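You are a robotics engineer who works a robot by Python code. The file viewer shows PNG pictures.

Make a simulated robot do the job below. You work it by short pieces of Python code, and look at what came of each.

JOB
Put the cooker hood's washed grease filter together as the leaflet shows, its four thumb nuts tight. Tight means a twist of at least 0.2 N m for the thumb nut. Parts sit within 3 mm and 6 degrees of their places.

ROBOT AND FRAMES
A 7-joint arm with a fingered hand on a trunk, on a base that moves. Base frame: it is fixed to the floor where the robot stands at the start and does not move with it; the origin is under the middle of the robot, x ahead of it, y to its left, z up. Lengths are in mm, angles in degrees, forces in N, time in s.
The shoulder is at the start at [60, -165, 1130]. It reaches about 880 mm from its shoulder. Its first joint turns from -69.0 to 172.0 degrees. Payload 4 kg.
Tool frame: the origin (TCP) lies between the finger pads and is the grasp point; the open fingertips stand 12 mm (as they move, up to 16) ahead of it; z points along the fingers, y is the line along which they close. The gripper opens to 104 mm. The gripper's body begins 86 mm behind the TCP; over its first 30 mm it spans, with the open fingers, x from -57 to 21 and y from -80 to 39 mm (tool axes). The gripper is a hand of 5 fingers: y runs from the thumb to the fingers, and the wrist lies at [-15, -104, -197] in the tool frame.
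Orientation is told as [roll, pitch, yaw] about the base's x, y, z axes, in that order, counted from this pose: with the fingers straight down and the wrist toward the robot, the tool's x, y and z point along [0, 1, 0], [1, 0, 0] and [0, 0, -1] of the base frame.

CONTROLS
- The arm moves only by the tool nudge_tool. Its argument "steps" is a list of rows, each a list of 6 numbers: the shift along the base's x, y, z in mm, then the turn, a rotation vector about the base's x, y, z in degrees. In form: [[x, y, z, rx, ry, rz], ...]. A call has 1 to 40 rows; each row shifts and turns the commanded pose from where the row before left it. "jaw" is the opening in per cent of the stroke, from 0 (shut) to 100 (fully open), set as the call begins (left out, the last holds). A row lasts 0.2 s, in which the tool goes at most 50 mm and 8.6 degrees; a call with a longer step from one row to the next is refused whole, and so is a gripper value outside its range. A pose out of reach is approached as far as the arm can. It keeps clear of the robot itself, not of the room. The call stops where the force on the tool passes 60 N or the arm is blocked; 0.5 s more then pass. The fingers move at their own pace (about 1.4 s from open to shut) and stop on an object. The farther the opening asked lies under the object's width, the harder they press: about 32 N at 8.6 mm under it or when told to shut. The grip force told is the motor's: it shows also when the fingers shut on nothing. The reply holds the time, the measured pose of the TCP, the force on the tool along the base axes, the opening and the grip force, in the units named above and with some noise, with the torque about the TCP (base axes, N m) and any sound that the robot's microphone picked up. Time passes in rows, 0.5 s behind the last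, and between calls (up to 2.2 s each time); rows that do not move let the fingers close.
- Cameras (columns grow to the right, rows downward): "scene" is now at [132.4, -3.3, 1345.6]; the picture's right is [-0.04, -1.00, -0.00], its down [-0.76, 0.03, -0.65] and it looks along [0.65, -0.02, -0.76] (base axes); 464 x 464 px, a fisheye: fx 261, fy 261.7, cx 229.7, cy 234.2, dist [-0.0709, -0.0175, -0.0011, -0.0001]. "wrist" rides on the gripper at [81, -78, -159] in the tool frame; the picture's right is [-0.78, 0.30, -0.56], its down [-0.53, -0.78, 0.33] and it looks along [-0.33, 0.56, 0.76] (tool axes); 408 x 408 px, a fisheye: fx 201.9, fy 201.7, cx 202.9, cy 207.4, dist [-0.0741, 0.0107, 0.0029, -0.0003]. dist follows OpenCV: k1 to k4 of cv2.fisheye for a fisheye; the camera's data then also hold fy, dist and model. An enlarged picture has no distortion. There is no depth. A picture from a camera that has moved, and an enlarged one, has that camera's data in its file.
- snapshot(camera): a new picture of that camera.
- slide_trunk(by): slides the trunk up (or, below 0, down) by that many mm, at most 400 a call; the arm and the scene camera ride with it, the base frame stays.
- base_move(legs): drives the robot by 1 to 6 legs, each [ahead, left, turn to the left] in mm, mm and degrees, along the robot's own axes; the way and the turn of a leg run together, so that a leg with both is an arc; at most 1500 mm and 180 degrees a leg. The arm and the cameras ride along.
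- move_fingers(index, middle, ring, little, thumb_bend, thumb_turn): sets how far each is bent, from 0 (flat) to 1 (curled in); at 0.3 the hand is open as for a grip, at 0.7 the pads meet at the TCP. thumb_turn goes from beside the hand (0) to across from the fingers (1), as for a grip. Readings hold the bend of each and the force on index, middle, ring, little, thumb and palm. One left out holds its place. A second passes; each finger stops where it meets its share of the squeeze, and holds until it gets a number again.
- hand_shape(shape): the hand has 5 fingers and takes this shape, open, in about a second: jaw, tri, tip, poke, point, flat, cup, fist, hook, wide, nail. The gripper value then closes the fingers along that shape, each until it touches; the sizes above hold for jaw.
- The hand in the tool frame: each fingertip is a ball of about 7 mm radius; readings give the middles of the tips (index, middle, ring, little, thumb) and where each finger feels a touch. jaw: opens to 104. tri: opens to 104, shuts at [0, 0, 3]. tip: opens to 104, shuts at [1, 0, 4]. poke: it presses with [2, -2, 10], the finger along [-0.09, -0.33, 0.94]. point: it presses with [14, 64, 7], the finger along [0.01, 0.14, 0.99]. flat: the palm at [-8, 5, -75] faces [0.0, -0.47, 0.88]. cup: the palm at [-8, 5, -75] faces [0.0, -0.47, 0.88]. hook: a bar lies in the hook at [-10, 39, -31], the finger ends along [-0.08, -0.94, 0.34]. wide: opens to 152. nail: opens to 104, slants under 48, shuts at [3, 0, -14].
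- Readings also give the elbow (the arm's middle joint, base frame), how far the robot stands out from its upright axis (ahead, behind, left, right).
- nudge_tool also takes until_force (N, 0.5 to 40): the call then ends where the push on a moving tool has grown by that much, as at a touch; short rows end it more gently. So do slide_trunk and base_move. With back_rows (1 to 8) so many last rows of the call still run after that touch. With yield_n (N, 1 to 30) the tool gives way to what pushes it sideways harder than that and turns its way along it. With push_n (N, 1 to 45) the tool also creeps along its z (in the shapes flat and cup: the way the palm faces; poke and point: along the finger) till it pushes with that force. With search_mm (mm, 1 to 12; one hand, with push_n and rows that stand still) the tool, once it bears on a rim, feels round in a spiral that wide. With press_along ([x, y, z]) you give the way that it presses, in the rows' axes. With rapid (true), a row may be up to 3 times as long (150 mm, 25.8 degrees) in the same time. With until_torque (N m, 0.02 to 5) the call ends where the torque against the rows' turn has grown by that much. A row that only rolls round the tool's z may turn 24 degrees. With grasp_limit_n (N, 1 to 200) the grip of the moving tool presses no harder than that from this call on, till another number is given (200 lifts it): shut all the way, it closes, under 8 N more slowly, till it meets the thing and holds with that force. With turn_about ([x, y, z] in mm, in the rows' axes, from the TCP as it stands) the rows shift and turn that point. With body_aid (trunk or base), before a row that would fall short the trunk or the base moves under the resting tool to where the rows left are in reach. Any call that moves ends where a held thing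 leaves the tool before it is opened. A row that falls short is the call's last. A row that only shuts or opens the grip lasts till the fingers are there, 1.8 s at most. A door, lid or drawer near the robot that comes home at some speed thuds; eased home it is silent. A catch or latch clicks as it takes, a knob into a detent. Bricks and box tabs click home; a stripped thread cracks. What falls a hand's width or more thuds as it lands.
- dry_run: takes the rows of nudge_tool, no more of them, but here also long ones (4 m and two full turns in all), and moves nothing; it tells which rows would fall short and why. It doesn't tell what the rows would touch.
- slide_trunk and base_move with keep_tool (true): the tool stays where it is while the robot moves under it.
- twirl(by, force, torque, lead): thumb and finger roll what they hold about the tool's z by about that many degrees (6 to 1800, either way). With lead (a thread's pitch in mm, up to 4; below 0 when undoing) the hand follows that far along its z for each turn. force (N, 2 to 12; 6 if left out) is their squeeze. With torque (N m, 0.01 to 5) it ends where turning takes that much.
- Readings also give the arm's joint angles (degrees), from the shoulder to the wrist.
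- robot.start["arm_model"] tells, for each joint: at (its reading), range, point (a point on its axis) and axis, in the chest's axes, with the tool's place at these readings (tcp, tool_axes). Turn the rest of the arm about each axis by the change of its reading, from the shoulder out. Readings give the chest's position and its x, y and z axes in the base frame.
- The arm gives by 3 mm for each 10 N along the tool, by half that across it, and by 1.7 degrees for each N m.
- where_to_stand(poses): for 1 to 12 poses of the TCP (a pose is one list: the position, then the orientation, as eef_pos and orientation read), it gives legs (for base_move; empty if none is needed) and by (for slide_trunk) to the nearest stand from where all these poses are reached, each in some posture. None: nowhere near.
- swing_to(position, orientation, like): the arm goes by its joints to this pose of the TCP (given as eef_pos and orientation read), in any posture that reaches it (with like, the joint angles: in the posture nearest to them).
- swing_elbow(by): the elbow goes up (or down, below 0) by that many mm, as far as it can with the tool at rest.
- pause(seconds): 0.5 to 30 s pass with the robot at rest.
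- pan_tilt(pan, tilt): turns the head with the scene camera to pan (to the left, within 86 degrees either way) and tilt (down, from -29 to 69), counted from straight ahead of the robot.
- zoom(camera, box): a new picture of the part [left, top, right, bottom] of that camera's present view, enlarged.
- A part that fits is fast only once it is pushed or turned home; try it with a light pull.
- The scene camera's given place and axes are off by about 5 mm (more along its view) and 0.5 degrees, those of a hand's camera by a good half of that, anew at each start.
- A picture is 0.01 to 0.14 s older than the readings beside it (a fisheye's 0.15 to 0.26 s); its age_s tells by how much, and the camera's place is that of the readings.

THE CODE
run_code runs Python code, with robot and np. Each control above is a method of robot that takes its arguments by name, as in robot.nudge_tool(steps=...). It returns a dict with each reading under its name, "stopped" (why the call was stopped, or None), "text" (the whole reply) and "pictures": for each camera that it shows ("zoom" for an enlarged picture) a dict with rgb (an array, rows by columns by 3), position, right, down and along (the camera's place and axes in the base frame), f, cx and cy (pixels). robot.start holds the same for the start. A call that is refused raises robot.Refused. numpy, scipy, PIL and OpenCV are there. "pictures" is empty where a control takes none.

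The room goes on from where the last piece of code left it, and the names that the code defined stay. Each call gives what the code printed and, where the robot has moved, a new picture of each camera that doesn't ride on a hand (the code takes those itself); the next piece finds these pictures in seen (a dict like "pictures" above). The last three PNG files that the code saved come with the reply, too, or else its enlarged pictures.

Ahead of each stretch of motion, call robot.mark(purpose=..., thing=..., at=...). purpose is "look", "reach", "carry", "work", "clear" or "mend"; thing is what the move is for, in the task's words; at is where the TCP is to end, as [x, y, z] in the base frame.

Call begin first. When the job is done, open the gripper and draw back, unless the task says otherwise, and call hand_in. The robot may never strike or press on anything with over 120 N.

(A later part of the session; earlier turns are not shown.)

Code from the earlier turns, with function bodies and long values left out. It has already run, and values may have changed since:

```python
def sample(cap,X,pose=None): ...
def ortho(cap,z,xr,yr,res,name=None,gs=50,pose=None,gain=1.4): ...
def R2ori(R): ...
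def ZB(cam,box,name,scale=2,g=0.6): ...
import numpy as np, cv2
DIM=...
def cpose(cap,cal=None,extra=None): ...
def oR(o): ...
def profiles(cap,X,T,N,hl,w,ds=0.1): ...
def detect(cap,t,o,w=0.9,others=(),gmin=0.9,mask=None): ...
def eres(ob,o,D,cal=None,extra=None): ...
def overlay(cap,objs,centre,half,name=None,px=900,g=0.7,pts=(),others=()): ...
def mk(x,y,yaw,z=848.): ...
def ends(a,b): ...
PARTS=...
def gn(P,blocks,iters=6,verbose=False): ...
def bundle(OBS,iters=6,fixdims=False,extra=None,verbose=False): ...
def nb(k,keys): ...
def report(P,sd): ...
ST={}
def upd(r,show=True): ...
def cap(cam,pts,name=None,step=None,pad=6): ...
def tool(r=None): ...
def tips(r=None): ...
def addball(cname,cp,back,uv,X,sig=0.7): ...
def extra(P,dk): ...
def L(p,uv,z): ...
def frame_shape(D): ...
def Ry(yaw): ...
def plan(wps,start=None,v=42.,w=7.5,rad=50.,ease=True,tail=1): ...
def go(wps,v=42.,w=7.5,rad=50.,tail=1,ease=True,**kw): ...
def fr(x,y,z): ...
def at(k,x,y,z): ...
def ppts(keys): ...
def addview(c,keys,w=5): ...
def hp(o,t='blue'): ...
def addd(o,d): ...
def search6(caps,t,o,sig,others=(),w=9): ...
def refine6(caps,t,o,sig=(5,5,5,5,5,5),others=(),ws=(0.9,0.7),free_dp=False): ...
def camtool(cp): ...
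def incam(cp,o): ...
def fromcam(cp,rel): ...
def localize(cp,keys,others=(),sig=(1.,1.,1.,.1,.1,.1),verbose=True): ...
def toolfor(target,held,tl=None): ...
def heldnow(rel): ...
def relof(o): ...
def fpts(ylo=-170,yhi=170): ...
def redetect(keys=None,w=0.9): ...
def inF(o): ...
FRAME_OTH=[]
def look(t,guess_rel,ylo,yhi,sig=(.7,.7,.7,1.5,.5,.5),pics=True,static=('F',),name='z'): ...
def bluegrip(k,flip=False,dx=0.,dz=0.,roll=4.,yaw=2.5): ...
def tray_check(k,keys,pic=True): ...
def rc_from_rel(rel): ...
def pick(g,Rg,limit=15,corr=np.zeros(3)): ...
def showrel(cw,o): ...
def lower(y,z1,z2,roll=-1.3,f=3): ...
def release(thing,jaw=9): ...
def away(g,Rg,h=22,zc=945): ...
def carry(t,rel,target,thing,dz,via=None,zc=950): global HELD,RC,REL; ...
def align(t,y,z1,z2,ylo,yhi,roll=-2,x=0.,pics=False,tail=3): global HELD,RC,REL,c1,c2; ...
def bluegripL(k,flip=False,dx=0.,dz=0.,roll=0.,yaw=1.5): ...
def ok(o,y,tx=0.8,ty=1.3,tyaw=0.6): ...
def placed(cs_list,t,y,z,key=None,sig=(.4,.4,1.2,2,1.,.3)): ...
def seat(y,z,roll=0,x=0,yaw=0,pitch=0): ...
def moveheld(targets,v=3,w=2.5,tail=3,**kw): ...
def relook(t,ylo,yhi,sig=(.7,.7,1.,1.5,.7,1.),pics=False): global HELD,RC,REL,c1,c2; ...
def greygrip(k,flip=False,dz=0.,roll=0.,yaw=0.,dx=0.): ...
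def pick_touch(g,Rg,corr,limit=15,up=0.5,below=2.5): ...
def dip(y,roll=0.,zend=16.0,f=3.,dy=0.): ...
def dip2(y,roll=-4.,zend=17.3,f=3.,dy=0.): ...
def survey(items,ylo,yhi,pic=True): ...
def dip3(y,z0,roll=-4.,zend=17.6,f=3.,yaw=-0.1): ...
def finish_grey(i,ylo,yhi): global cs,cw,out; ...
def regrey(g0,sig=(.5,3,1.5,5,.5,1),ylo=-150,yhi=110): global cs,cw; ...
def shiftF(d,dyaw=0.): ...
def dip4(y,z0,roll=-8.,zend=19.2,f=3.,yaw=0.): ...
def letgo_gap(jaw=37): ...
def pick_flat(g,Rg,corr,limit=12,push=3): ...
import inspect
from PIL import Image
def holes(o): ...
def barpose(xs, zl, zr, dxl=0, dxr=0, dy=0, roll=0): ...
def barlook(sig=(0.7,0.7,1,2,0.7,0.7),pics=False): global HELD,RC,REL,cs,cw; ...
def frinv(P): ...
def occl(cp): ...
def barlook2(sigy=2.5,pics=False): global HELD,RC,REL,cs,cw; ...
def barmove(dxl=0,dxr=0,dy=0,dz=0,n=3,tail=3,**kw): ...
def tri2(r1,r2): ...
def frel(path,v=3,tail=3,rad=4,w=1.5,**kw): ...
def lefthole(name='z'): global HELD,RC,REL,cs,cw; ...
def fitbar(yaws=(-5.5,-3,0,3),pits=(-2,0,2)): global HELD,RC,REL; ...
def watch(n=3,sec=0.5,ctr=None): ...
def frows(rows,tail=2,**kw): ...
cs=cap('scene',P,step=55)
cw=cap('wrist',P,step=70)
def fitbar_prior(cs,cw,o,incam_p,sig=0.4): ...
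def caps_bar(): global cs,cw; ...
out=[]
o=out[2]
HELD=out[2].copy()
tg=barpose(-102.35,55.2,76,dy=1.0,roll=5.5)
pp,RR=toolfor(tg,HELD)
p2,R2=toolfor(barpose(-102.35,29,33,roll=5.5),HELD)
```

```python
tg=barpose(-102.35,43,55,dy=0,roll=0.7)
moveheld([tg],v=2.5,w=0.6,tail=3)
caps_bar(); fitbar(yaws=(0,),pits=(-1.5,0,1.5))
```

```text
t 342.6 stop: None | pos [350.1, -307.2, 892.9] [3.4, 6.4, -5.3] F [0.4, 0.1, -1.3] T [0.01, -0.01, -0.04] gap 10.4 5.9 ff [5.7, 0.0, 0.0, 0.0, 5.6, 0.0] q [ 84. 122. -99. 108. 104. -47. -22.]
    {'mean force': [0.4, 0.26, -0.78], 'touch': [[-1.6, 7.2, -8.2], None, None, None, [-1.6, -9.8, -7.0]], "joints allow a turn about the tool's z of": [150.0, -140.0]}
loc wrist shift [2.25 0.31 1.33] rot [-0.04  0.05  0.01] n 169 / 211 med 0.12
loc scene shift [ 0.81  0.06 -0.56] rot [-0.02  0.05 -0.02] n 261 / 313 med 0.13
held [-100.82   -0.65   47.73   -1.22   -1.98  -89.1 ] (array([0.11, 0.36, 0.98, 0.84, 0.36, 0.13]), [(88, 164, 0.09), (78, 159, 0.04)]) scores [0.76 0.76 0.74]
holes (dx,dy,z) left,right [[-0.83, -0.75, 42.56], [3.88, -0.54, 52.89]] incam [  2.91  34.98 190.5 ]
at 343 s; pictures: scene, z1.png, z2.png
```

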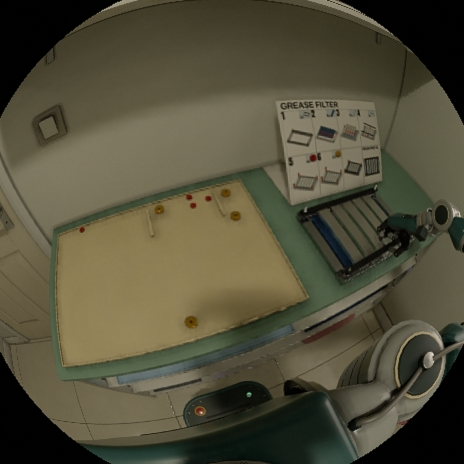

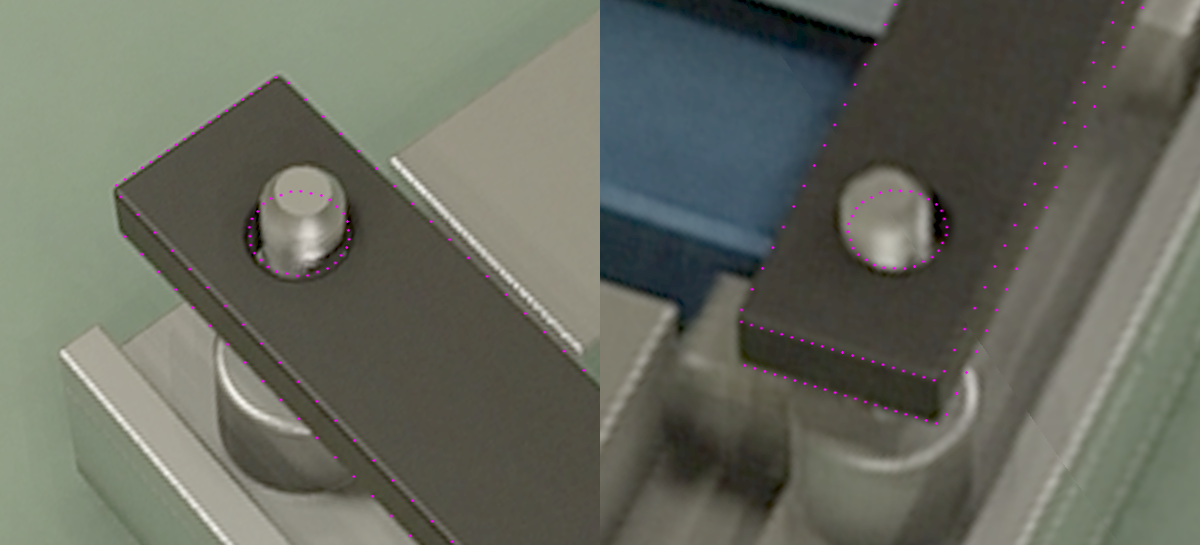

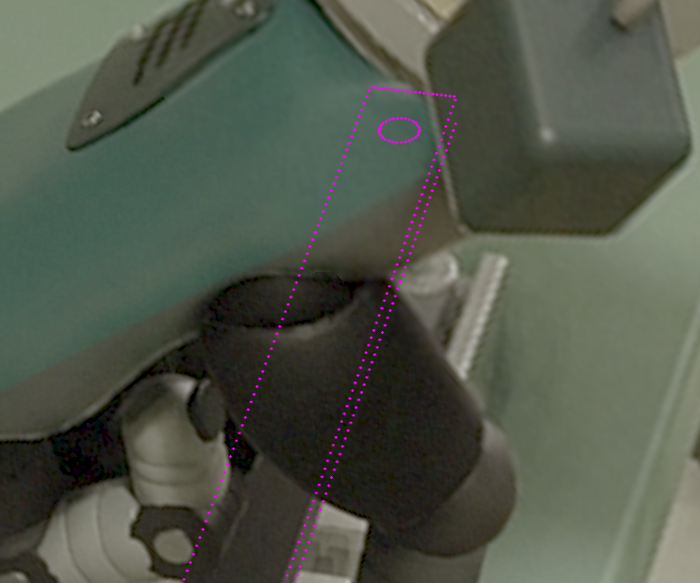

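```python
frows([(-0.8,0.4,0,0,0,-0.4),(-0.7,0.4,0,0,0,-0.35),(0,0,-1),(0,0,-2),(0,0,-2),(0,0,-2)],tail=3)
caps_bar(); fitbar(yaws=(0,),pits=(-2.5,-1,0.5))
```

```text
t 344.5 stop: None | pos [348.6, -306.7, 886.8] [3.4, 6.3, -5.8] F [0.0, 0.4, 0.2] T [0.03, -0.04, 0.0] gap 10.4 6.1 ff [5.9, 0.0, 0.0, 0.0, 5.8, 0.0] q [  83.  122. -100.  108.  103.  -46.  -22.]
    {'mean force': [0.09, -0.24, -0.63], 'touch': [[0.3, 7.3, -8.2], None, None, None, [-1.0, -8.9, -8.6]], "joints allow a turn about the tool's z of": [150.0, -160.0]}
loc wrist shift [ 0.72  0.69 -0.27] rot [-0.03  0.04 -0.07] n 173 / 210 med 0.15
loc scene shift [ 0.94 -0.03 -0.58] rot [-0.03  0.05 -0.02] n 261 / 307 med 0.14
held [-102.88   -0.05   39.37   -1.69    0.72  -89.86] (array([0.12, 0.42, 1.09, 0.89, 0.4 , 0.15]), [(87, 164, 0.08), (77, 159, 0.06)]) scores [0.7  0.67 0.62]
holes (dx,dy,z) left,right [[-0.88, -0.07, 41.25], [-0.17, -0.04, 37.49]] incam [  2.72  34.85 190.55]
at 345 s; pictures: scene, z1.png, z2.png
```

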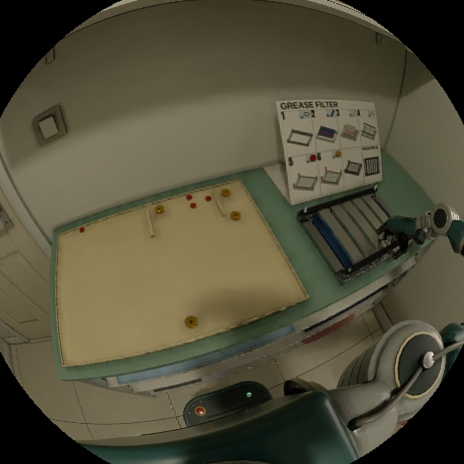

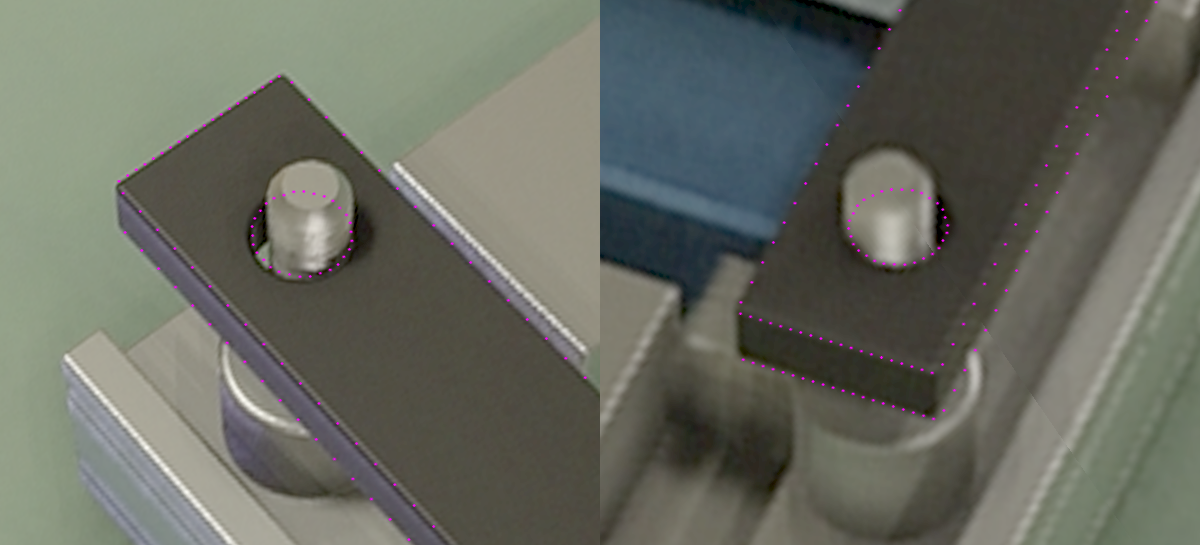

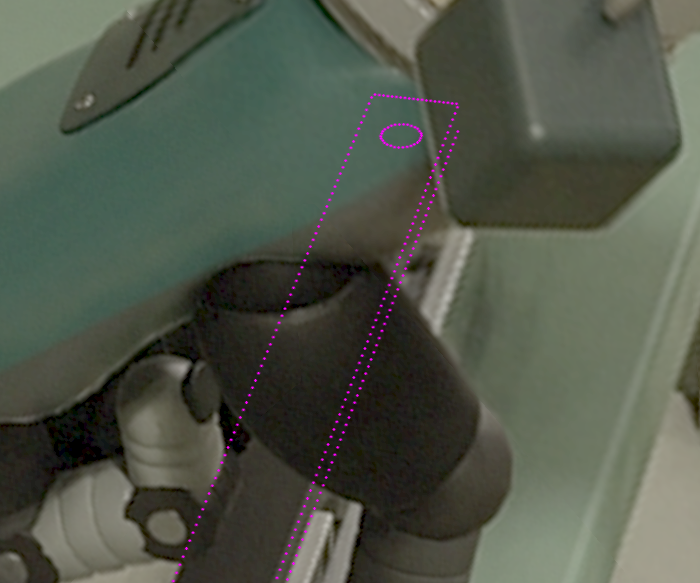

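```python
frows([(0.3,0,-2,0,0,-0.15),(0,0,-2.5,0,0,-0.1),(0,0,-2.5)],tail=1,until_force=3)
robot.mark(purpose='clear',thing='second black bar',at=[349,-307,930])
r=upd(robot.nudge_tool(steps=[[0]*6]*2,jaw=27))
ZB('scene',[330,210,440,300],'z1.png',2,g=0.55)
ZB('wrist',[60,110,280,280],'z2.png',2,g=0.55)
```

```text
t 345.5 stop: None | pos [349.9, -306.8, 878.4] [3.6, 6.4, -6.2] F [-1.4, 0.5, -0.6] T [0.06, 0.03, -0.03] gap 10.4 5.6 ff [5.8, 0.0, 0.1, 0.0, 6.0, 0.0] q [  83.  122. -101.  108.  103.  -45.  -22.]
    {'touch': [[-1.2, 7.5, -7.3], None, None, None, [-0.8, -8.8, -8.0]], "joints allow a turn about the tool's z of": [160.0, -160.0]}
t 347.2 stop: None | pos [349.3, -306.0, 879.3] [3.6, 6.4, -6.2] F [-0.6, 0.6, 1.0] T [0.0, -0.02, 0.0] gap 26.9 0.2 ff [0.0, 0.0, 0.0, 0.1, 0.1, 0.0] q [  83.  122. -101.  108.  103.  -44.  -22.]
    {'mean force': [-0.07, 0.02, -0.05], "joints allow a turn about the tool's z of": [160.0, -160.0]}
at 347 s; pictures: scene, z1.png, z2.png
```

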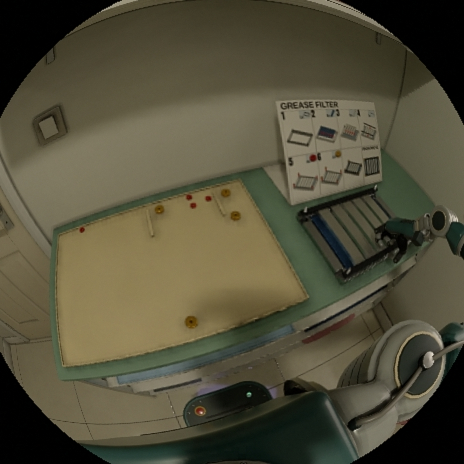

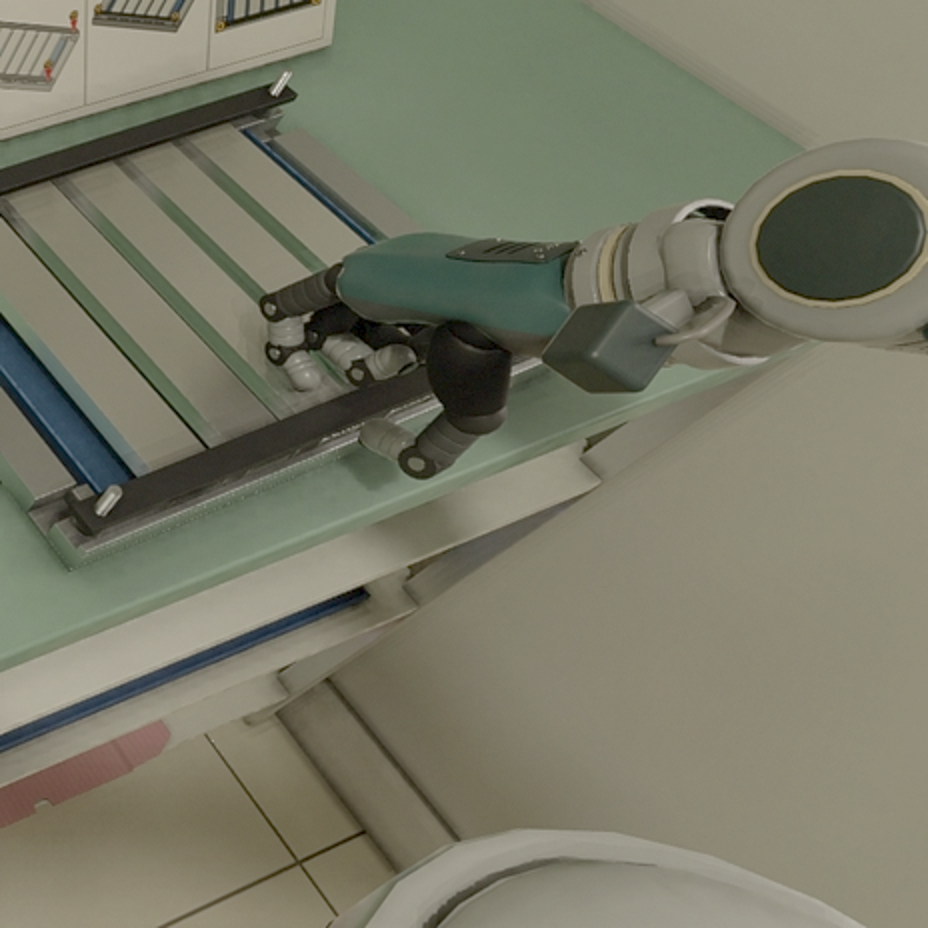

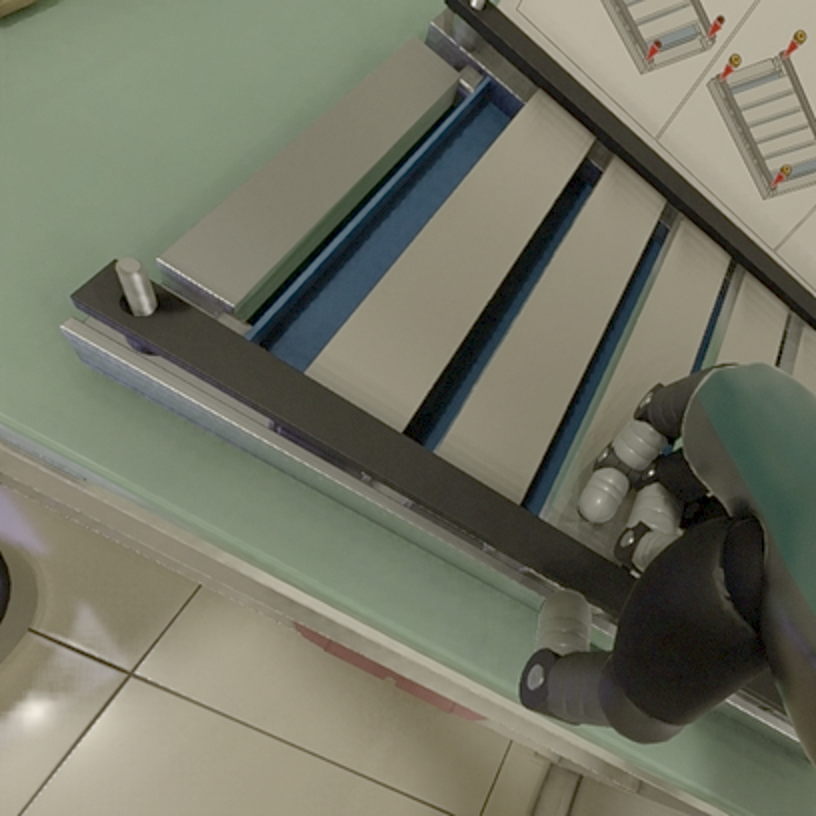

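```python
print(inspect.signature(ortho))
keys=['W1','W2','W3','W4','N1','N2','N3','N4']
P=np.array([[x,y,858] for x in np.arange(620,900,25) for y in np.arange(-120,480,25) if x<845+0.125*y])
cs=cap('scene',np.r_[P,ppts(keys)],step=55); localize(cs,keys)
c,Rcam=cpose(cs)
def orth(cp,x0,x1,y0,y1,z,s=3):
    xs=np.arange(x1,x0,-1/s); ys=np.arange(y1,y0,-1/s)
    X=np.stack([np.repeat(xs[:,None],len(ys),1),np.repeat(ys[None],len(xs),0),np.full((len(xs),len(ys)),z)],-1)
    return X,xs,ys
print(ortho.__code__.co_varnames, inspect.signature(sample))
```

```text
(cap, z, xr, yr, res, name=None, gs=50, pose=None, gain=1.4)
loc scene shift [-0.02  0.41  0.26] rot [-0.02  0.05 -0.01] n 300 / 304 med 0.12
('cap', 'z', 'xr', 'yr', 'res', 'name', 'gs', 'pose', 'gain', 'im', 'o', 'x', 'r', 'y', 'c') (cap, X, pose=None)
at 347 s; pictures: 2220_zoom.png, 2221_zoom.png, 2222_zoom.png
```

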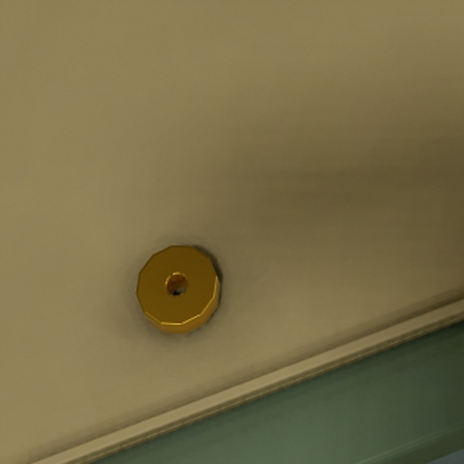

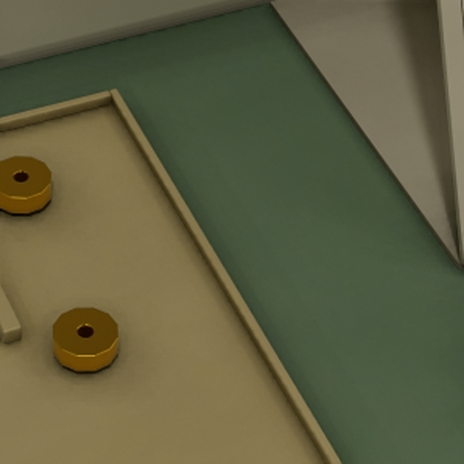

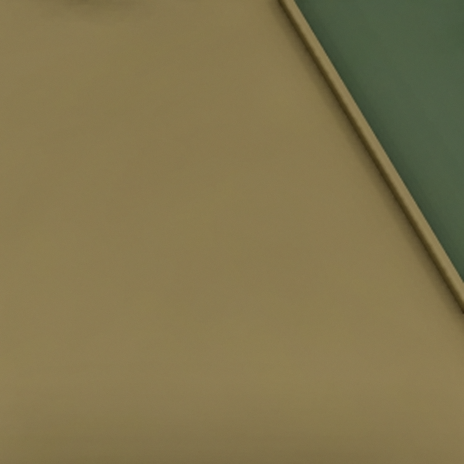

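```python
ortho(cs,856.4,(630,870),(-110,230),0.28,name='z1.png',gs=20,gain=1.6)
ortho(cs,856.4,(770,920),(310,480),0.2,name='z2.png',gs=20,gain=1.6)
for k in keys:
    t,o=PARTS[k]; res=refine6([cs],t,o,sig=(2,2,.01,.01,.01,10 if t=='nut' else .01)); print(k,np.round(res[0],2),res[2])
```

```text
W1 [798.56  53.05 856.42   0.    -0.   -24.65] [(27, 28, 0.05)]
W2 [761.94  55.84 856.42   0.    -0.   -15.71] [(28, 28, 0.05)]
W3 [765.25   6.85 856.42  -0.    -0.     3.02] [(28, 28, 0.05)]
W4 [855.36 394.59 856.42  -0.    -0.    20.06] [(28, 28, 0.06)]
N1 [456.91 199.85 856.42   0.     0.    -1.47] [(48, 48, 0.2)]
N2 [664.74 -24.88 856.42   0.     0.    -2.61] [(47, 48, 0.13)]
N3 [755.85 -45.08 856.42   0.     0.    -7.99] [(48, 48, 0.13)]
N4 [792.62 147.62 856.42   0.     0.    -2.35] [(48, 48, 0.14)]
at 347 s; pictures: z1.png, z2.png
```

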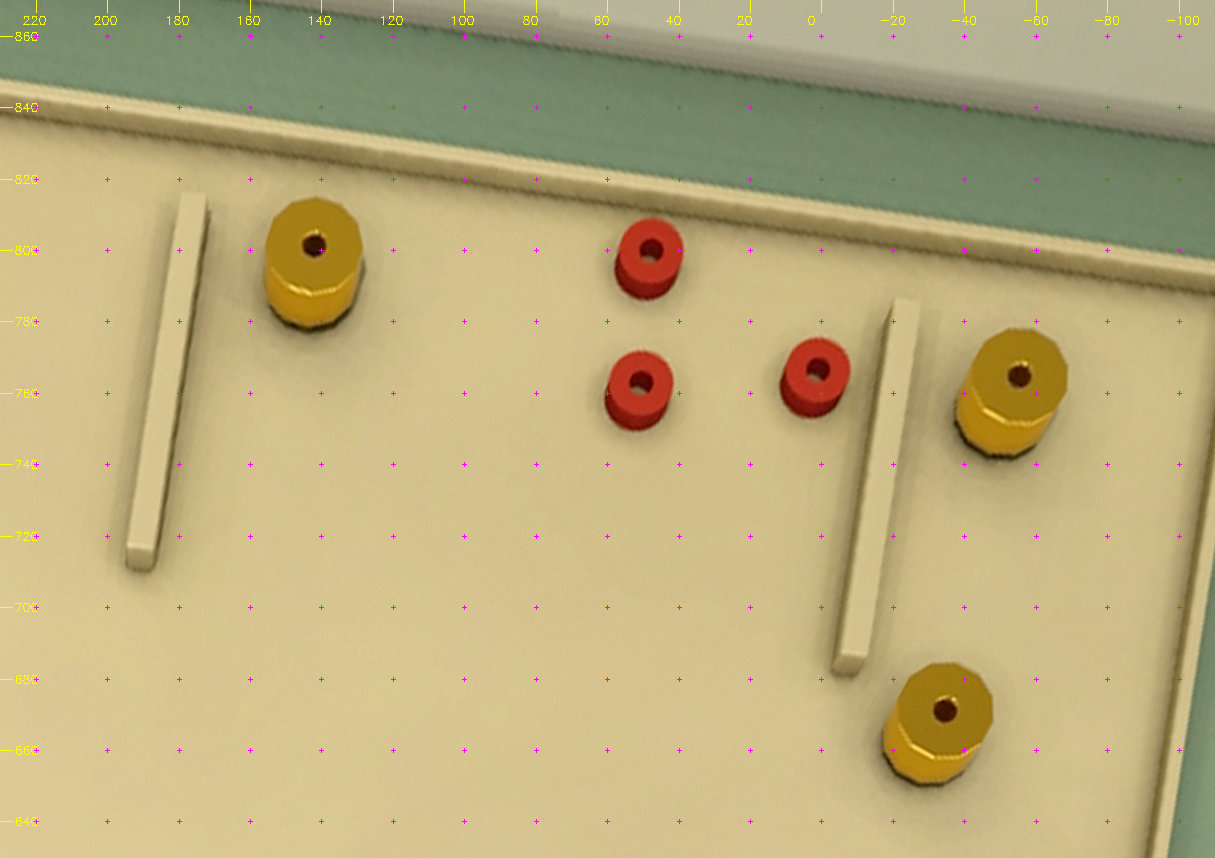

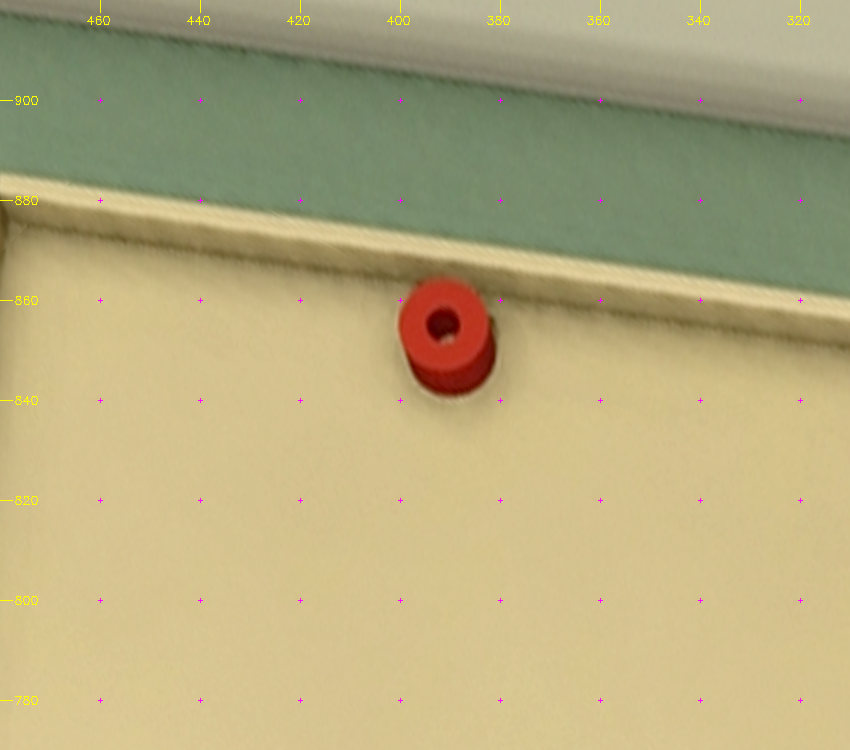

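```python
p,R=tool()
P=np.array([p+R@[0,y,z] for y in(-50,-20,20,55) for z in(-5,-45)])
cs=cap('scene',np.r_[P,fpts(-170,170)],step=55); cw=cap('wrist',np.r_[P,fpts(-170,170)],step=60)
localize(cw,['F'],others=FRAME_OTH,sig=(2,2,2,.1,.1,.1)); localize(cs,['F'],others=FRAME_OTH)
pc,Rc=camtool(cw); print(pc,p,ST['fingertips'])
_,bs=overlay(cs,[],p+R@[0,0,-20],(65,45),'z1.png',1100,g=0.5)
_,bw=overlay(cw,[],p+R@[0,0,-20],(65,50),'z2.png',1100,g=0.5)
res=refine6([cs,cw],'bar',seat(0,28.4,x=-102.35,yaw=-90),ws=(2,1,.7)); print(inF(res[0]),res[1:],holes(res[0]).tolist())
```

```text
loc wrist shift [1.94 0.37 0.24] rot [-0.07  0.04  0.03] n 178 / 207 med 0.14
loc scene shift [ 0.81 -0.04 -0.45] rot [-0.02  0.04 -0.01] n 261 / 306 med 0.15
[ 350.45 -304.99  879.48] [ 349.3 -306.   879.3] [[1.4, 20.4, -13.1], [-7.3, -4.2, -47.2], [-25.5, -7.7, -56.5], [-36.1, -8.0, -61.6], [2.1, -22.4, -15.2]]
[-102.68    0.61   28.18   -1.47    0.32  -89.78] (array([0.11, 0.37, 1.01, 0.88, 0.37, 0.13]), [(92, 164, 0.15), (84, 159, 0.05)]) [[-0.91, 0.61, 29.02], [0.25, 0.61, 27.35]]
at 347 s; pictures: z1.png, z2.png
```

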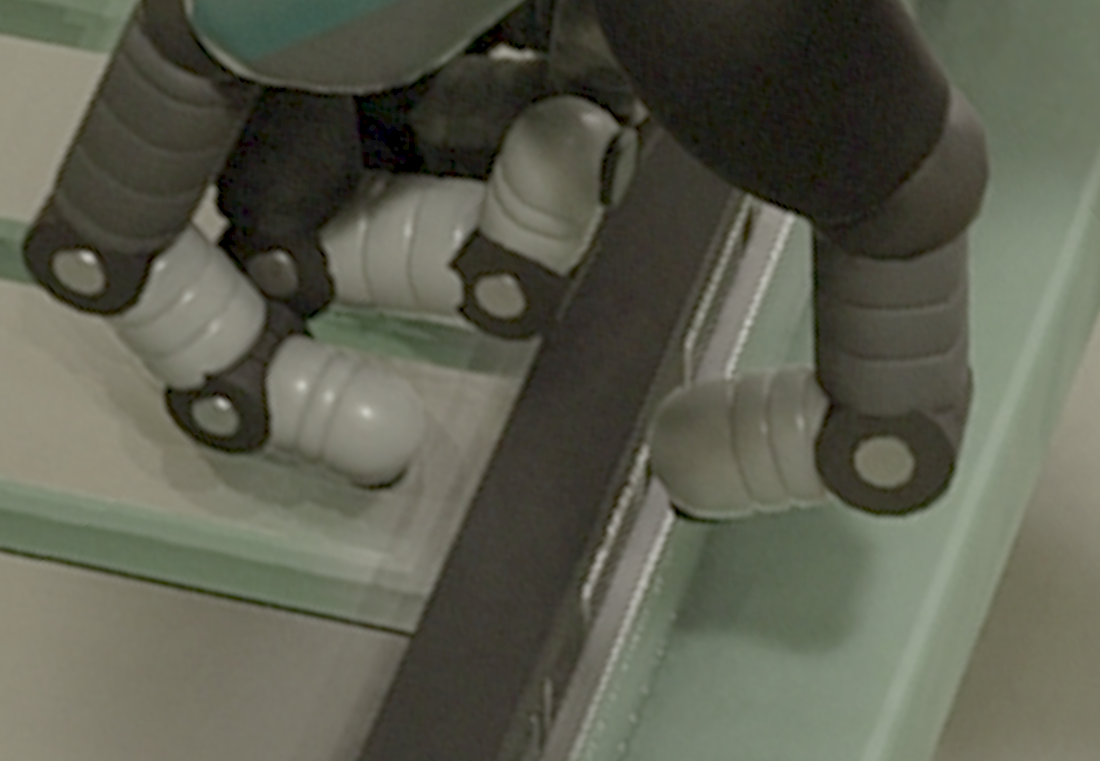

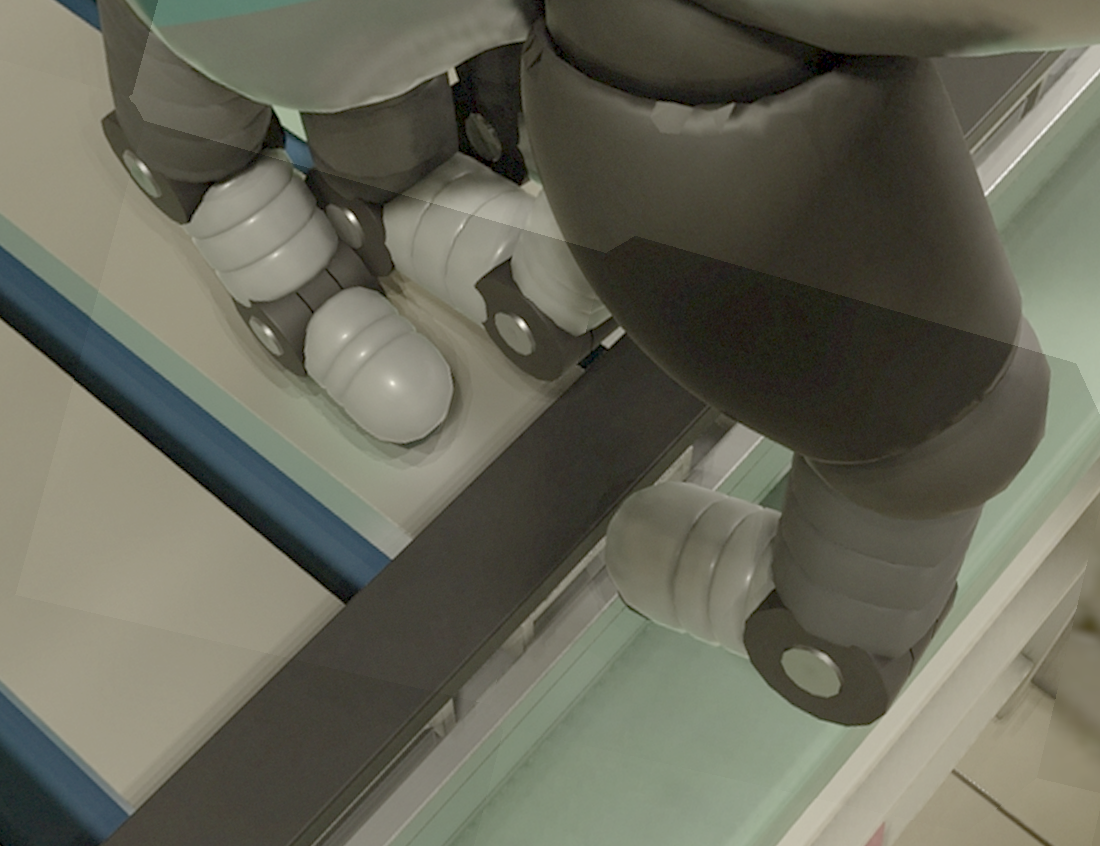

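```python
FRAME_OTH.append(('bar',seat(0,28.4,x=-102.35,yaw=-90)))
for nm,a,b in(('index DIP',(215,413),(264,335)),('index PIP',(78,272),(141,173)),('thumb IP',(884,461),(811,671)),('mid DIP',(498,294),(513,333)),('mid PIP',(274,271),(344,227)),('index ball',(368,425),(397,385)),('thumb ball',(718,450),(675,548))):
    X,e=tri2(bs(a),bw(b)); print(nm,np.round(Rc.T@(X-pc),1),round(e,2))
```

```text
index DIP [  9.   37.8 -18. ] 0.17
index PIP [ 10.8  51.6 -38.9] 0.49
thumb IP [  8.  -43.8 -20.3] 0.07
mid DIP [ -1.9   4.4 -31.3] 0.14
mid PIP [ -2.8  32.6 -30.8] 0.05
index ball [  2.3  21.6 -13.2] 0.74
thumb ball [  0.5 -21.2 -13.4] 0.71
at 347 s; pictures: none, as the robot has not moved
```

```python
PIN=np.array([1.3,-0.5,0]); CORR=np.array([-0.5,-1.5,0])
def grasp_pose(k,R,zt=848.5,pin=PIN):
    o=PARTS[k][1]; 
    # the point of the tool that stands on the tray floor between the nails
    return np.r_[o[:2],856.4]-R@np.array([pin[0],pin[1],zt-856.4])
Rg=Ry(45); g=grasp_pose('W2',Rg)+CORR; print(g)
p,R=tool()
wps=[(p+[0,0,32],R,12),(np.array([470,-215,945]),Ry(5),60),(g+[-45,-35,62],Ry(42),40),(g+[0,0,13],Rg)]
print(robot.dry_run(steps=plan(wps+[(g,Rg)],tail=0))['text'][:200])
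robot.mark(purpose='reach',thing='red washer',at=np.round(g,1).tolist())
r=go(wps,tail=2)
def aim(k,keys,pin=PIN,pic=True):
    cw=cap('wrist',np.r_[ppts(keys),tips()[[0,4]]],step=70); localize(cw,keys,sig=(2,2,2,.1,.1,.1))
    pc,Rc=camtool(cw); o=PARTS[k][1]
    q=Rc.T@(o[:3]-pc); g=np.r_[o[:2],856.4]-Rc@np.array([pin[0],pin[1],-7.9]); d=g-pc
    print('tool by camera',pc,'reading',tool()[0],'part in tool',q,'to go',d)
    if pic: overlay(cw,[PARTS[x] for x in keys],o[:3]+[0,0,8],(65,50),'z1.png',900)
    return d,cw
d,cw=aim('W2',['W2','W1','W3','N4','N2'])
```

```text
[762.7   53.75 848.5 ]
every row is in reach
fingertips at the last pose, as now bent (base frame): [[776.0, 70.0, 862.0], [766.0, 45.0, 896.0], [776.0, 31.0, 905.0], [783.0, 22.0, 911.0], [746.0, 39.0, 864.0]]
t 351.8 stop: None | pos [762.8, 52.4, 860.7] [-0.2, 0.0, 44.8] F [-0.5, -0.1, 0.0] T [0.03, -0.02, 0.0] gap 26.9 0.2 ff [0.0, 0.0, 0.1, 0.0, 0.0, 0.0] q [ 78.  44. -89.  80.  96. -46. -22.]
    {'mean force': [-0.1, 0.03, -0.04], "joints allow a turn about the tool's z of": [190.0, -70.0]}
loc wrist shift [-1.09  2.02 -0.02] rot [-0.02  0.05  0.09] n 127 / 134 med 0.13
tool by camera [762.48  55.42 861.28] reading [762.8  52.4 860.7] part in tool [ 0.67 -0.11  4.87] to go [  0.73  -0.19 -12.78]
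at 352 s; pictures: scene, z1.png
```

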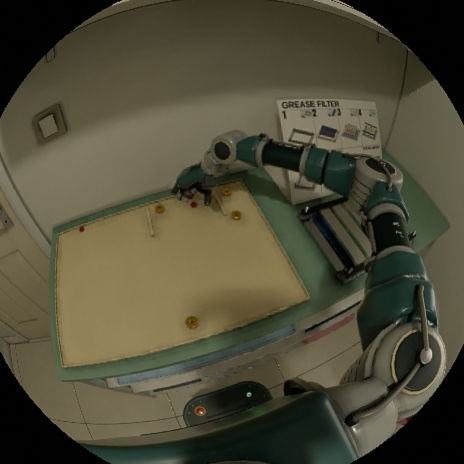

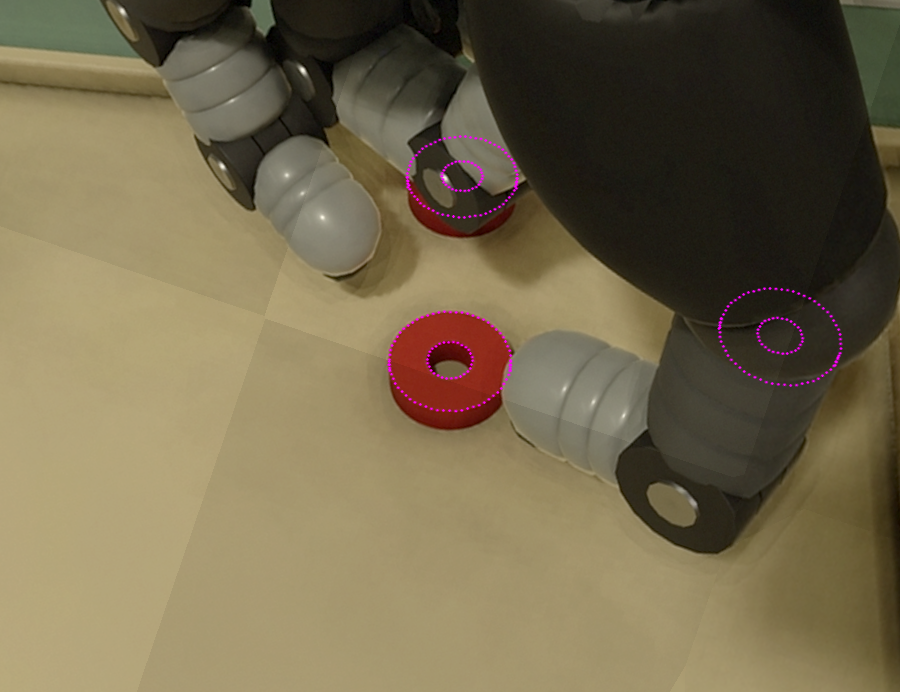

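```python
def nail_pick(d,thing,limit=5,lift=(4,8,8,6),tail=2):
    h=-d[2]-3.0; n=max(2,int(np.ceil(h/4)))
    rows=[[d[0]/2*(i<2),d[1]/2*(i<2),-h/n,0,0,0] for i in range(n)]+[[0,0,-1.5,0,0,0]]*6
    r=upd(robot.nudge_tool(steps=rows,until_force=3)); print(r['fingertips'][0],r['fingertips'][4],r.get('touch'))
    r=upd(robot.nudge_tool(steps=[[0]*6]*3,jaw=0,grasp_limit_n=limit,push_n=3)); print(r['fingertips'][0],r['fingertips'][4],r.get('touch'))
    ok=r['finger_gap']>8 and min(r['finger forces'][0],r['finger forces'][4])>2.5
    if ok and lift:
        robot.mark(purpose='carry',thing=thing,at=np.round(tool()[0]+[0,0,sum(lift)],1).tolist())
        r=upd(robot.nudge_tool(steps=[[0,0,z,0,0,0] for z in lift]+[[0]*6]*tail)); print(r['fingertips'][0],r['fingertips'][4],r.get('touch'))
    return ok
ok=nail_pick(d,'red washer'); print(ok)
ZB('wrist',[172,192,228,248],'z1.png',2,g=0.5)
```

```text
t 353.9 stop: stopped in row 8: the force on the tool changed by as much as was asked; the commanded pose now lies on the row's line, as far along as the tool got | pos [764.2, 52.9, 848.4] [-0.2, 0.0, 44.8] F [-0.4, -0.9, 0.4] T [-0.01, 0.0, 0.01] gap 29.2 0.0 ff [0.2, 0.0, 0.0, 0.0, 0.0, 0.1] q [ 77.  43. -89.  79.  96. -45. -23.]
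    {"joints allow a turn about the tool's z of": [180.0, -70.0], 'stopped in row 8': "the force on the tool changed by as much as was asked; the commanded pose now lies on the row's line, as far along as the tool got"}
[2.0, 21.6, -13.7] [2.1, -22.4, -15.2] None
t 355.9 stop: None | pos [764.4, 53.0, 848.8] [-0.2, -0.1, 44.8] F [-1.2, -1.6, 4.6] T [0.05, 0.03, 0.01] gap 11.3 4.8 ff [6.9, 0.0, 0.0, 0.1, 6.7, 0.0] q [ 77.  43. -89.  78.  96. -45. -23.]
    {'mean force': [-0.85, -0.18, 3.1], 'touch': [[0.8, 7.6, -9.5], None, None, None, [1.6, -8.6, -9.5]], "joints allow a turn about the tool's z of": [180.0, -70.0]}
[3.3, 12.7, -12.7] [2.4, -14.5, -15.4] [[0.8, 7.6, -9.5], None, None, None, [1.6, -8.6, -9.5]]
t 357.2 stop: None | pos [765.1, 53.2, 873.1] [-0.2, 0.0, 44.8] F [0.2, 0.0, 0.2] T [0.03, -0.02, 0.0] gap 11.2 4.9 ff [4.4, 0.0, 0.0, 0.0, 4.6, 0.1] q [ 79.  44. -88.  80.  95. -48. -21.]
    {'mean force': [-0.17, -0.31, 0.43], 'touch': [[1.5, 7.1, -9.5], None, None, None, [-1.2, -9.2, -8.6]], "joints allow a turn about the tool's z of": [190.0, -70.0]}
[3.3, 12.7, -12.7] [2.4, -14.5, -15.4] [[1.5, 7.1, -9.5], None, None, None, [-1.2, -9.2, -8.6]]
True
at 357 s; pictures: scene, z1.png
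```

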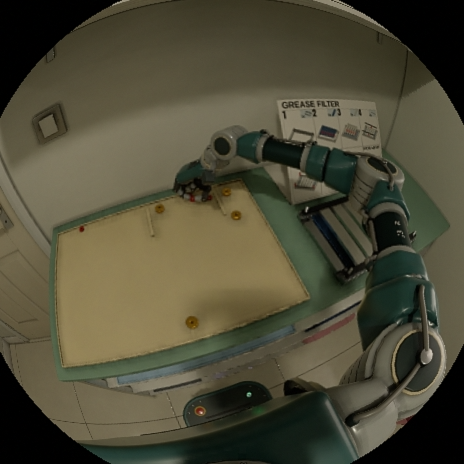

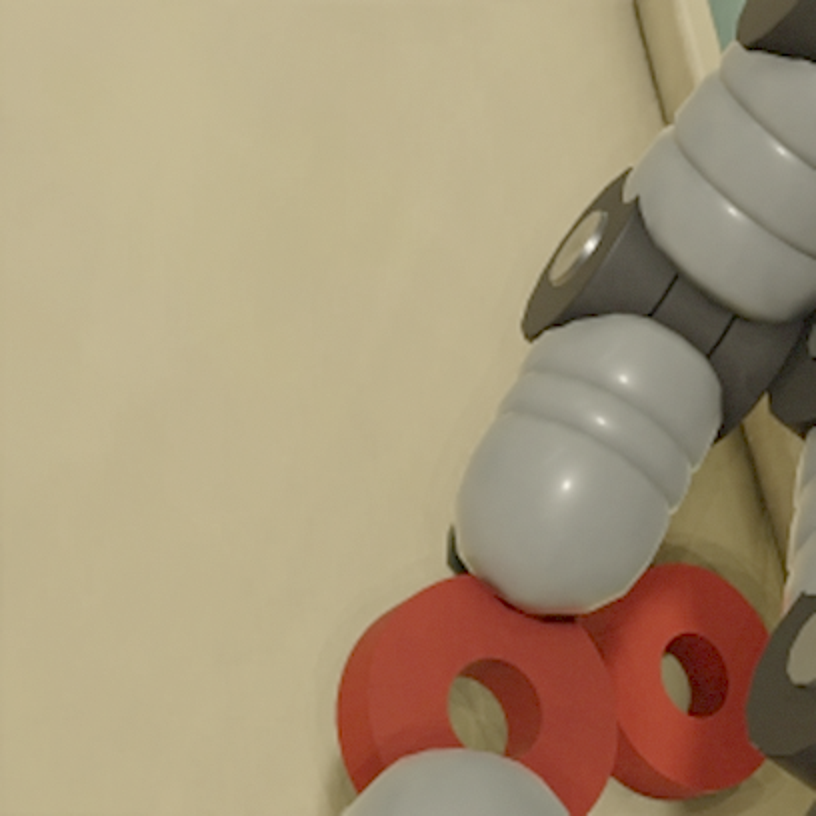

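```python
STUD={'FL':(102.35,149.74),'FR':(102.35,-149.74),'NL':(-102.35,149.74),'NR':(-102.35,-149.74)}
def studpt(s,z): return fr(STUD[s][0],STUD[s][1],z)
WIN=np.array([0.5,-0.7,-5.5]); CORRF=np.array([-1.2,-0.8,0])
Rp=Ry(35); h=studpt('FL',52.4+7)-Rp@WIN+CORRF
p,R=tool()
wps=[(p+[-15,-15,45],R,25),(h+[30,45,28],Ry(37),25),(h,Rp)]
print(robot.dry_run(steps=plan(wps+[(h-[0,0,25],Rp)],tail=0))['text'][:40])
robot.mark(purpose='carry',thing='red washer',at=np.round(h-[0,0,22],1).tolist())
r=go(wps,v=36,tail=3); print(r['fingertips'][0],r['fingertips'][4],r.get('touch'))
def caps_stud(s):
    global cw,cs
    x,y=STUD[s]; p,R=tool()
    ylo,yhi=(20,170) if y>0 else(-170,-20)
    P=np.r_[fpts(ylo,yhi),[p+R@[a,b,-8] for a in(-15,15) for b in(-15,15)]]
    cw=cap('wrist',P,step=65); cs=cap('scene',np.r_[P,fpts(-170,170)],step=55)
    localize(cw,['F'],others=FRAME_OTH,sig=(2,2,2,.1,.1,.1)); localize(cs,['F'],others=FRAME_OTH)
def pair(objs,ctr,half=(24,24),name='z1.png',px=620,g=0.55):
    a,bw=overlay(cw,objs,ctr,half,None,px,g=g); b,bs=overlay(cs,objs,ctr,half,None,px,g=g)
    Image.fromarray(np.concatenate([np.asarray(a),np.asarray(b)],1)).save(name); return bw,bs
caps_stud('FL'); pc,Rc=camtool(cw)
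o=np.r_[pc+Rc@WIN,0,0,0]; print(inF(o))
bw,bs=pair([('washer',o)],o[:3]-[0,0,3])
```

```text
every row is in reach
fingertips at the 
t 360.1 stop: None | pos [570.2, -185.0, 907.4] [0.3, 0.1, 35.5] F [-0.4, 0.5, 0.5] T [-0.02, 0.0, 0.0] gap 11.4 4.1 ff [4.7, 0.0, 0.0, 0.0, 4.9, 0.0] q [ 73.  88. -82.  98. 112. -51. -42.]
    {'mean force': [-0.17, -0.04, -0.33], 'touch': [[0.0, 6.9, -8.0], None, None, None, [0.9, -9.7, -8.4]], "joints allow a turn about the tool's z of": [180.0, -150.0]}
[3.5, 11.8, -13.3] [3.5, -15.2, -14.4] [[0.0, 6.9, -8.0], None, None, None, [0.9, -9.7, -8.4]]
loc wrist shift [ 1.41  1.78 -0.5 ] rot [-0.    0.04  0.06] n 118 / 119 med 0.1
loc scene shift [ 0.97  0.1  -0.62] rot [0.01 0.06 0.04] n 356 / 394 med 0.11
[100.36 150.25  59.97   0.     0.     7.39]
at 360 s; pictures: scene, z1.png
```

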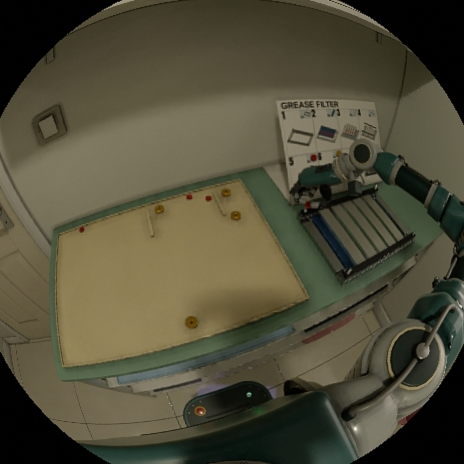

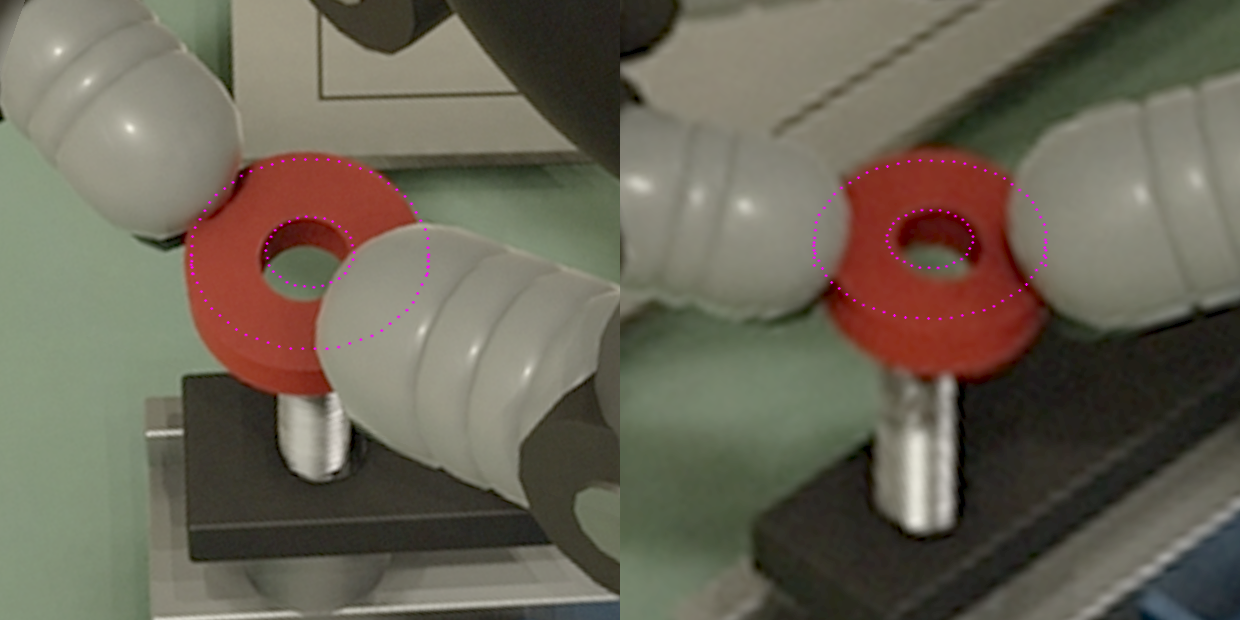

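```python
from scipy.optimize import least_squares
def view(cp,ctr,half=17,px=170):
    im,back=overlay(cp,[],ctr,(half,half),None,px*2,g=1.0)
    im=np.asarray(im).astype(float); H,W=im.shape[:2]
    c,d0=back((W/2,H/2)); nrm=(ctr-c)/np.linalg.norm(ctr-c)
    def onp(uv):
        c_,d=back(uv); return c_+d*((ctr-c_)@nrm)/(d@nrm)
    A=onp((0,0)); ex=(onp((W,0))-A)/W; ey=(onp((0,H))-A)/H
    vv,uu=np.mgrid[0:H:2,0:W:2]
    X=A+uu[...,None]*ex+vv[...,None]*ey; D=X-c; D/=np.linalg.norm(D,axis=-1,keepdims=True)
    return dict(im=cv2.GaussianBlur(im,(0,0),0.7)[::2,::2],X=X,D=D,c=c)
def ray_seg(V,a,b):
    w0=V['X']-a; u=b-a; D=V['D']
    wp=w0-D*(w0*D).sum(-1,keepdims=True); up=u-D*(D@u)[...,None]
    s=np.clip((wp*up).sum(-1)/np.maximum((up*up).sum(-1),1e-9),0,1)
    return np.linalg.norm(wp-up*s[...,None],axis=-1)
def fingers_mask(V,pc,Rc,m=1.2):
    T=np.array(ST['fingertips']); i=T[0]+[-0.8,0,0]; t=T[4]+[-1.5,0,0]
    if ST['shape']=='nail' and ST['finger_gap']<45: di,dt=np.array([-1,16.5,-5]),np.array([0,-22,-6])
    else: di,dt=np.array([0,6,-16]),np.array([0,-10,-20])
    return (ray_seg(V,pc+Rc@i,pc+Rc@(i+di))>6.8+m)&(ray_seg(V,pc+Rc@t,pc+Rc@(t+dt))>7.6+m)
def ring_sdf(V,o,t,M):
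    ro,ri,h={'washer':(DIM['rw'],DIM['rwh'],DIM['Hw']),'nut':(DIM['rn']*0.983,DIM['rnh'],DIM['Hn'])}[t]
    Ro=oR(o); X=(V['X'][M]-o[:3])@Ro; D=V['D'][M]@Ro; X=X-[0,0,h/2]
    s0=-(X*D).sum(-1); L=np.hypot(ro,h/2)+1; S=s0[:,None]+np.linspace(-L,L,61)[None]
    # add the two face crossings exactly
    S=np.concatenate([S,((h/2-X[:,2])/D[:,2])[:,None],((-h/2-X[:,2])/D[:,2])[:,None]],1)
    Q=X[:,None]+D[:,None]*S[...,None]; r=np.hypot(Q[...,0],Q[...,1])
    a=np.abs(r-(ro+ri)/2)-(ro-ri)/2; b=np.abs(Q[...,2])-h/2
    return (np.hypot(np.maximum(a,0),np.maximum(b,0))+np.minimum(np.maximum(a,b),0)).min(1)
def colour_prob(im,t):
    R_,G_,B_=im[...,0]+3,im[...,1]+3,im[...,2]+3
    if t=='washer': return np.clip(((R_-G_)/(R_+G_)-0.12)/0.33,0,1)
    return np.clip(((R_-B_)/(R_+B_)-0.28)/0.35,0,1)
def ringfit(t,o,caps=None,show=True,half=None,tilts=((0,0),)):
    caps=caps or [cw,cs]; pc,Rc=camtool(cw); half=half or (15 if t=='washer' else 21)
    ctr=o[:3]+[0,0,2.3 if t=='washer' else 6.2]
    Vs=[view(c,ctr,half,110) for c in caps]
    for V in Vs: V['p']=colour_prob(V['im'],t); V['M']=fingers_mask(V,pc,Rc)
    def res(x,sg,sub):
        oo=np.r_[x[:3],x[3:5],0]; out=[]
        for V in Vs:
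            M=V['M']&sub(V); out.append(1/(1+np.exp(np.clip(ring_sdf(V,oo,t,M)/sg,-30,30)))-V['p'][M])
        return np.concatenate(out)
    best=None
    for a,b in tilts:
        x=np.r_[o[:3],o[3]+a,o[4]+b]
        g2=np.zeros(Vs[0]['p'].shape,bool); g2[::2,::2]=True
        x=least_squares(res,x,args=(0.45,lambda V:g2),x_scale=[1,1,1,6,6],diff_step=None,max_nfev=25).x
        for V in Vs:
            al=np.ones_like(V['M']); V['near']=(np.abs(ring_sdf(V,np.r_[x,0],t,al))<1.2).reshape(al.shape)
        s=least_squares(res,x,args=(0.13,lambda V:V['near']),x_scale=[1,1,1,6,6],loss='soft_l1',f_scale=0.3,max_nfev=25)
        c_=np.sqrt(np.mean(res(s.x,0.13,lambda V:g2)**2))
        if best is None or c_<best[0]: best=(c_,s.x)
    oo=np.r_[best[1],0]
    return oo,best[0],Vs
o1,c_,Vs=ringfit('washer',o); print(inF(o1),c_)
pair([('washer',o1)],o1[:3],half=(17,17),name='z1.png')
Image.fromarray(np.concatenate([np.uint8(np.where(V['M'],V['p']*255,100)) for V in Vs],1)).resize((880,440)).save('z2.png')
```

```text
[ 99.94 150.53  60.86  -4.69 -15.98   7.39] 0.11581244202840463
at 360 s; pictures: z1.png, z2.png
```

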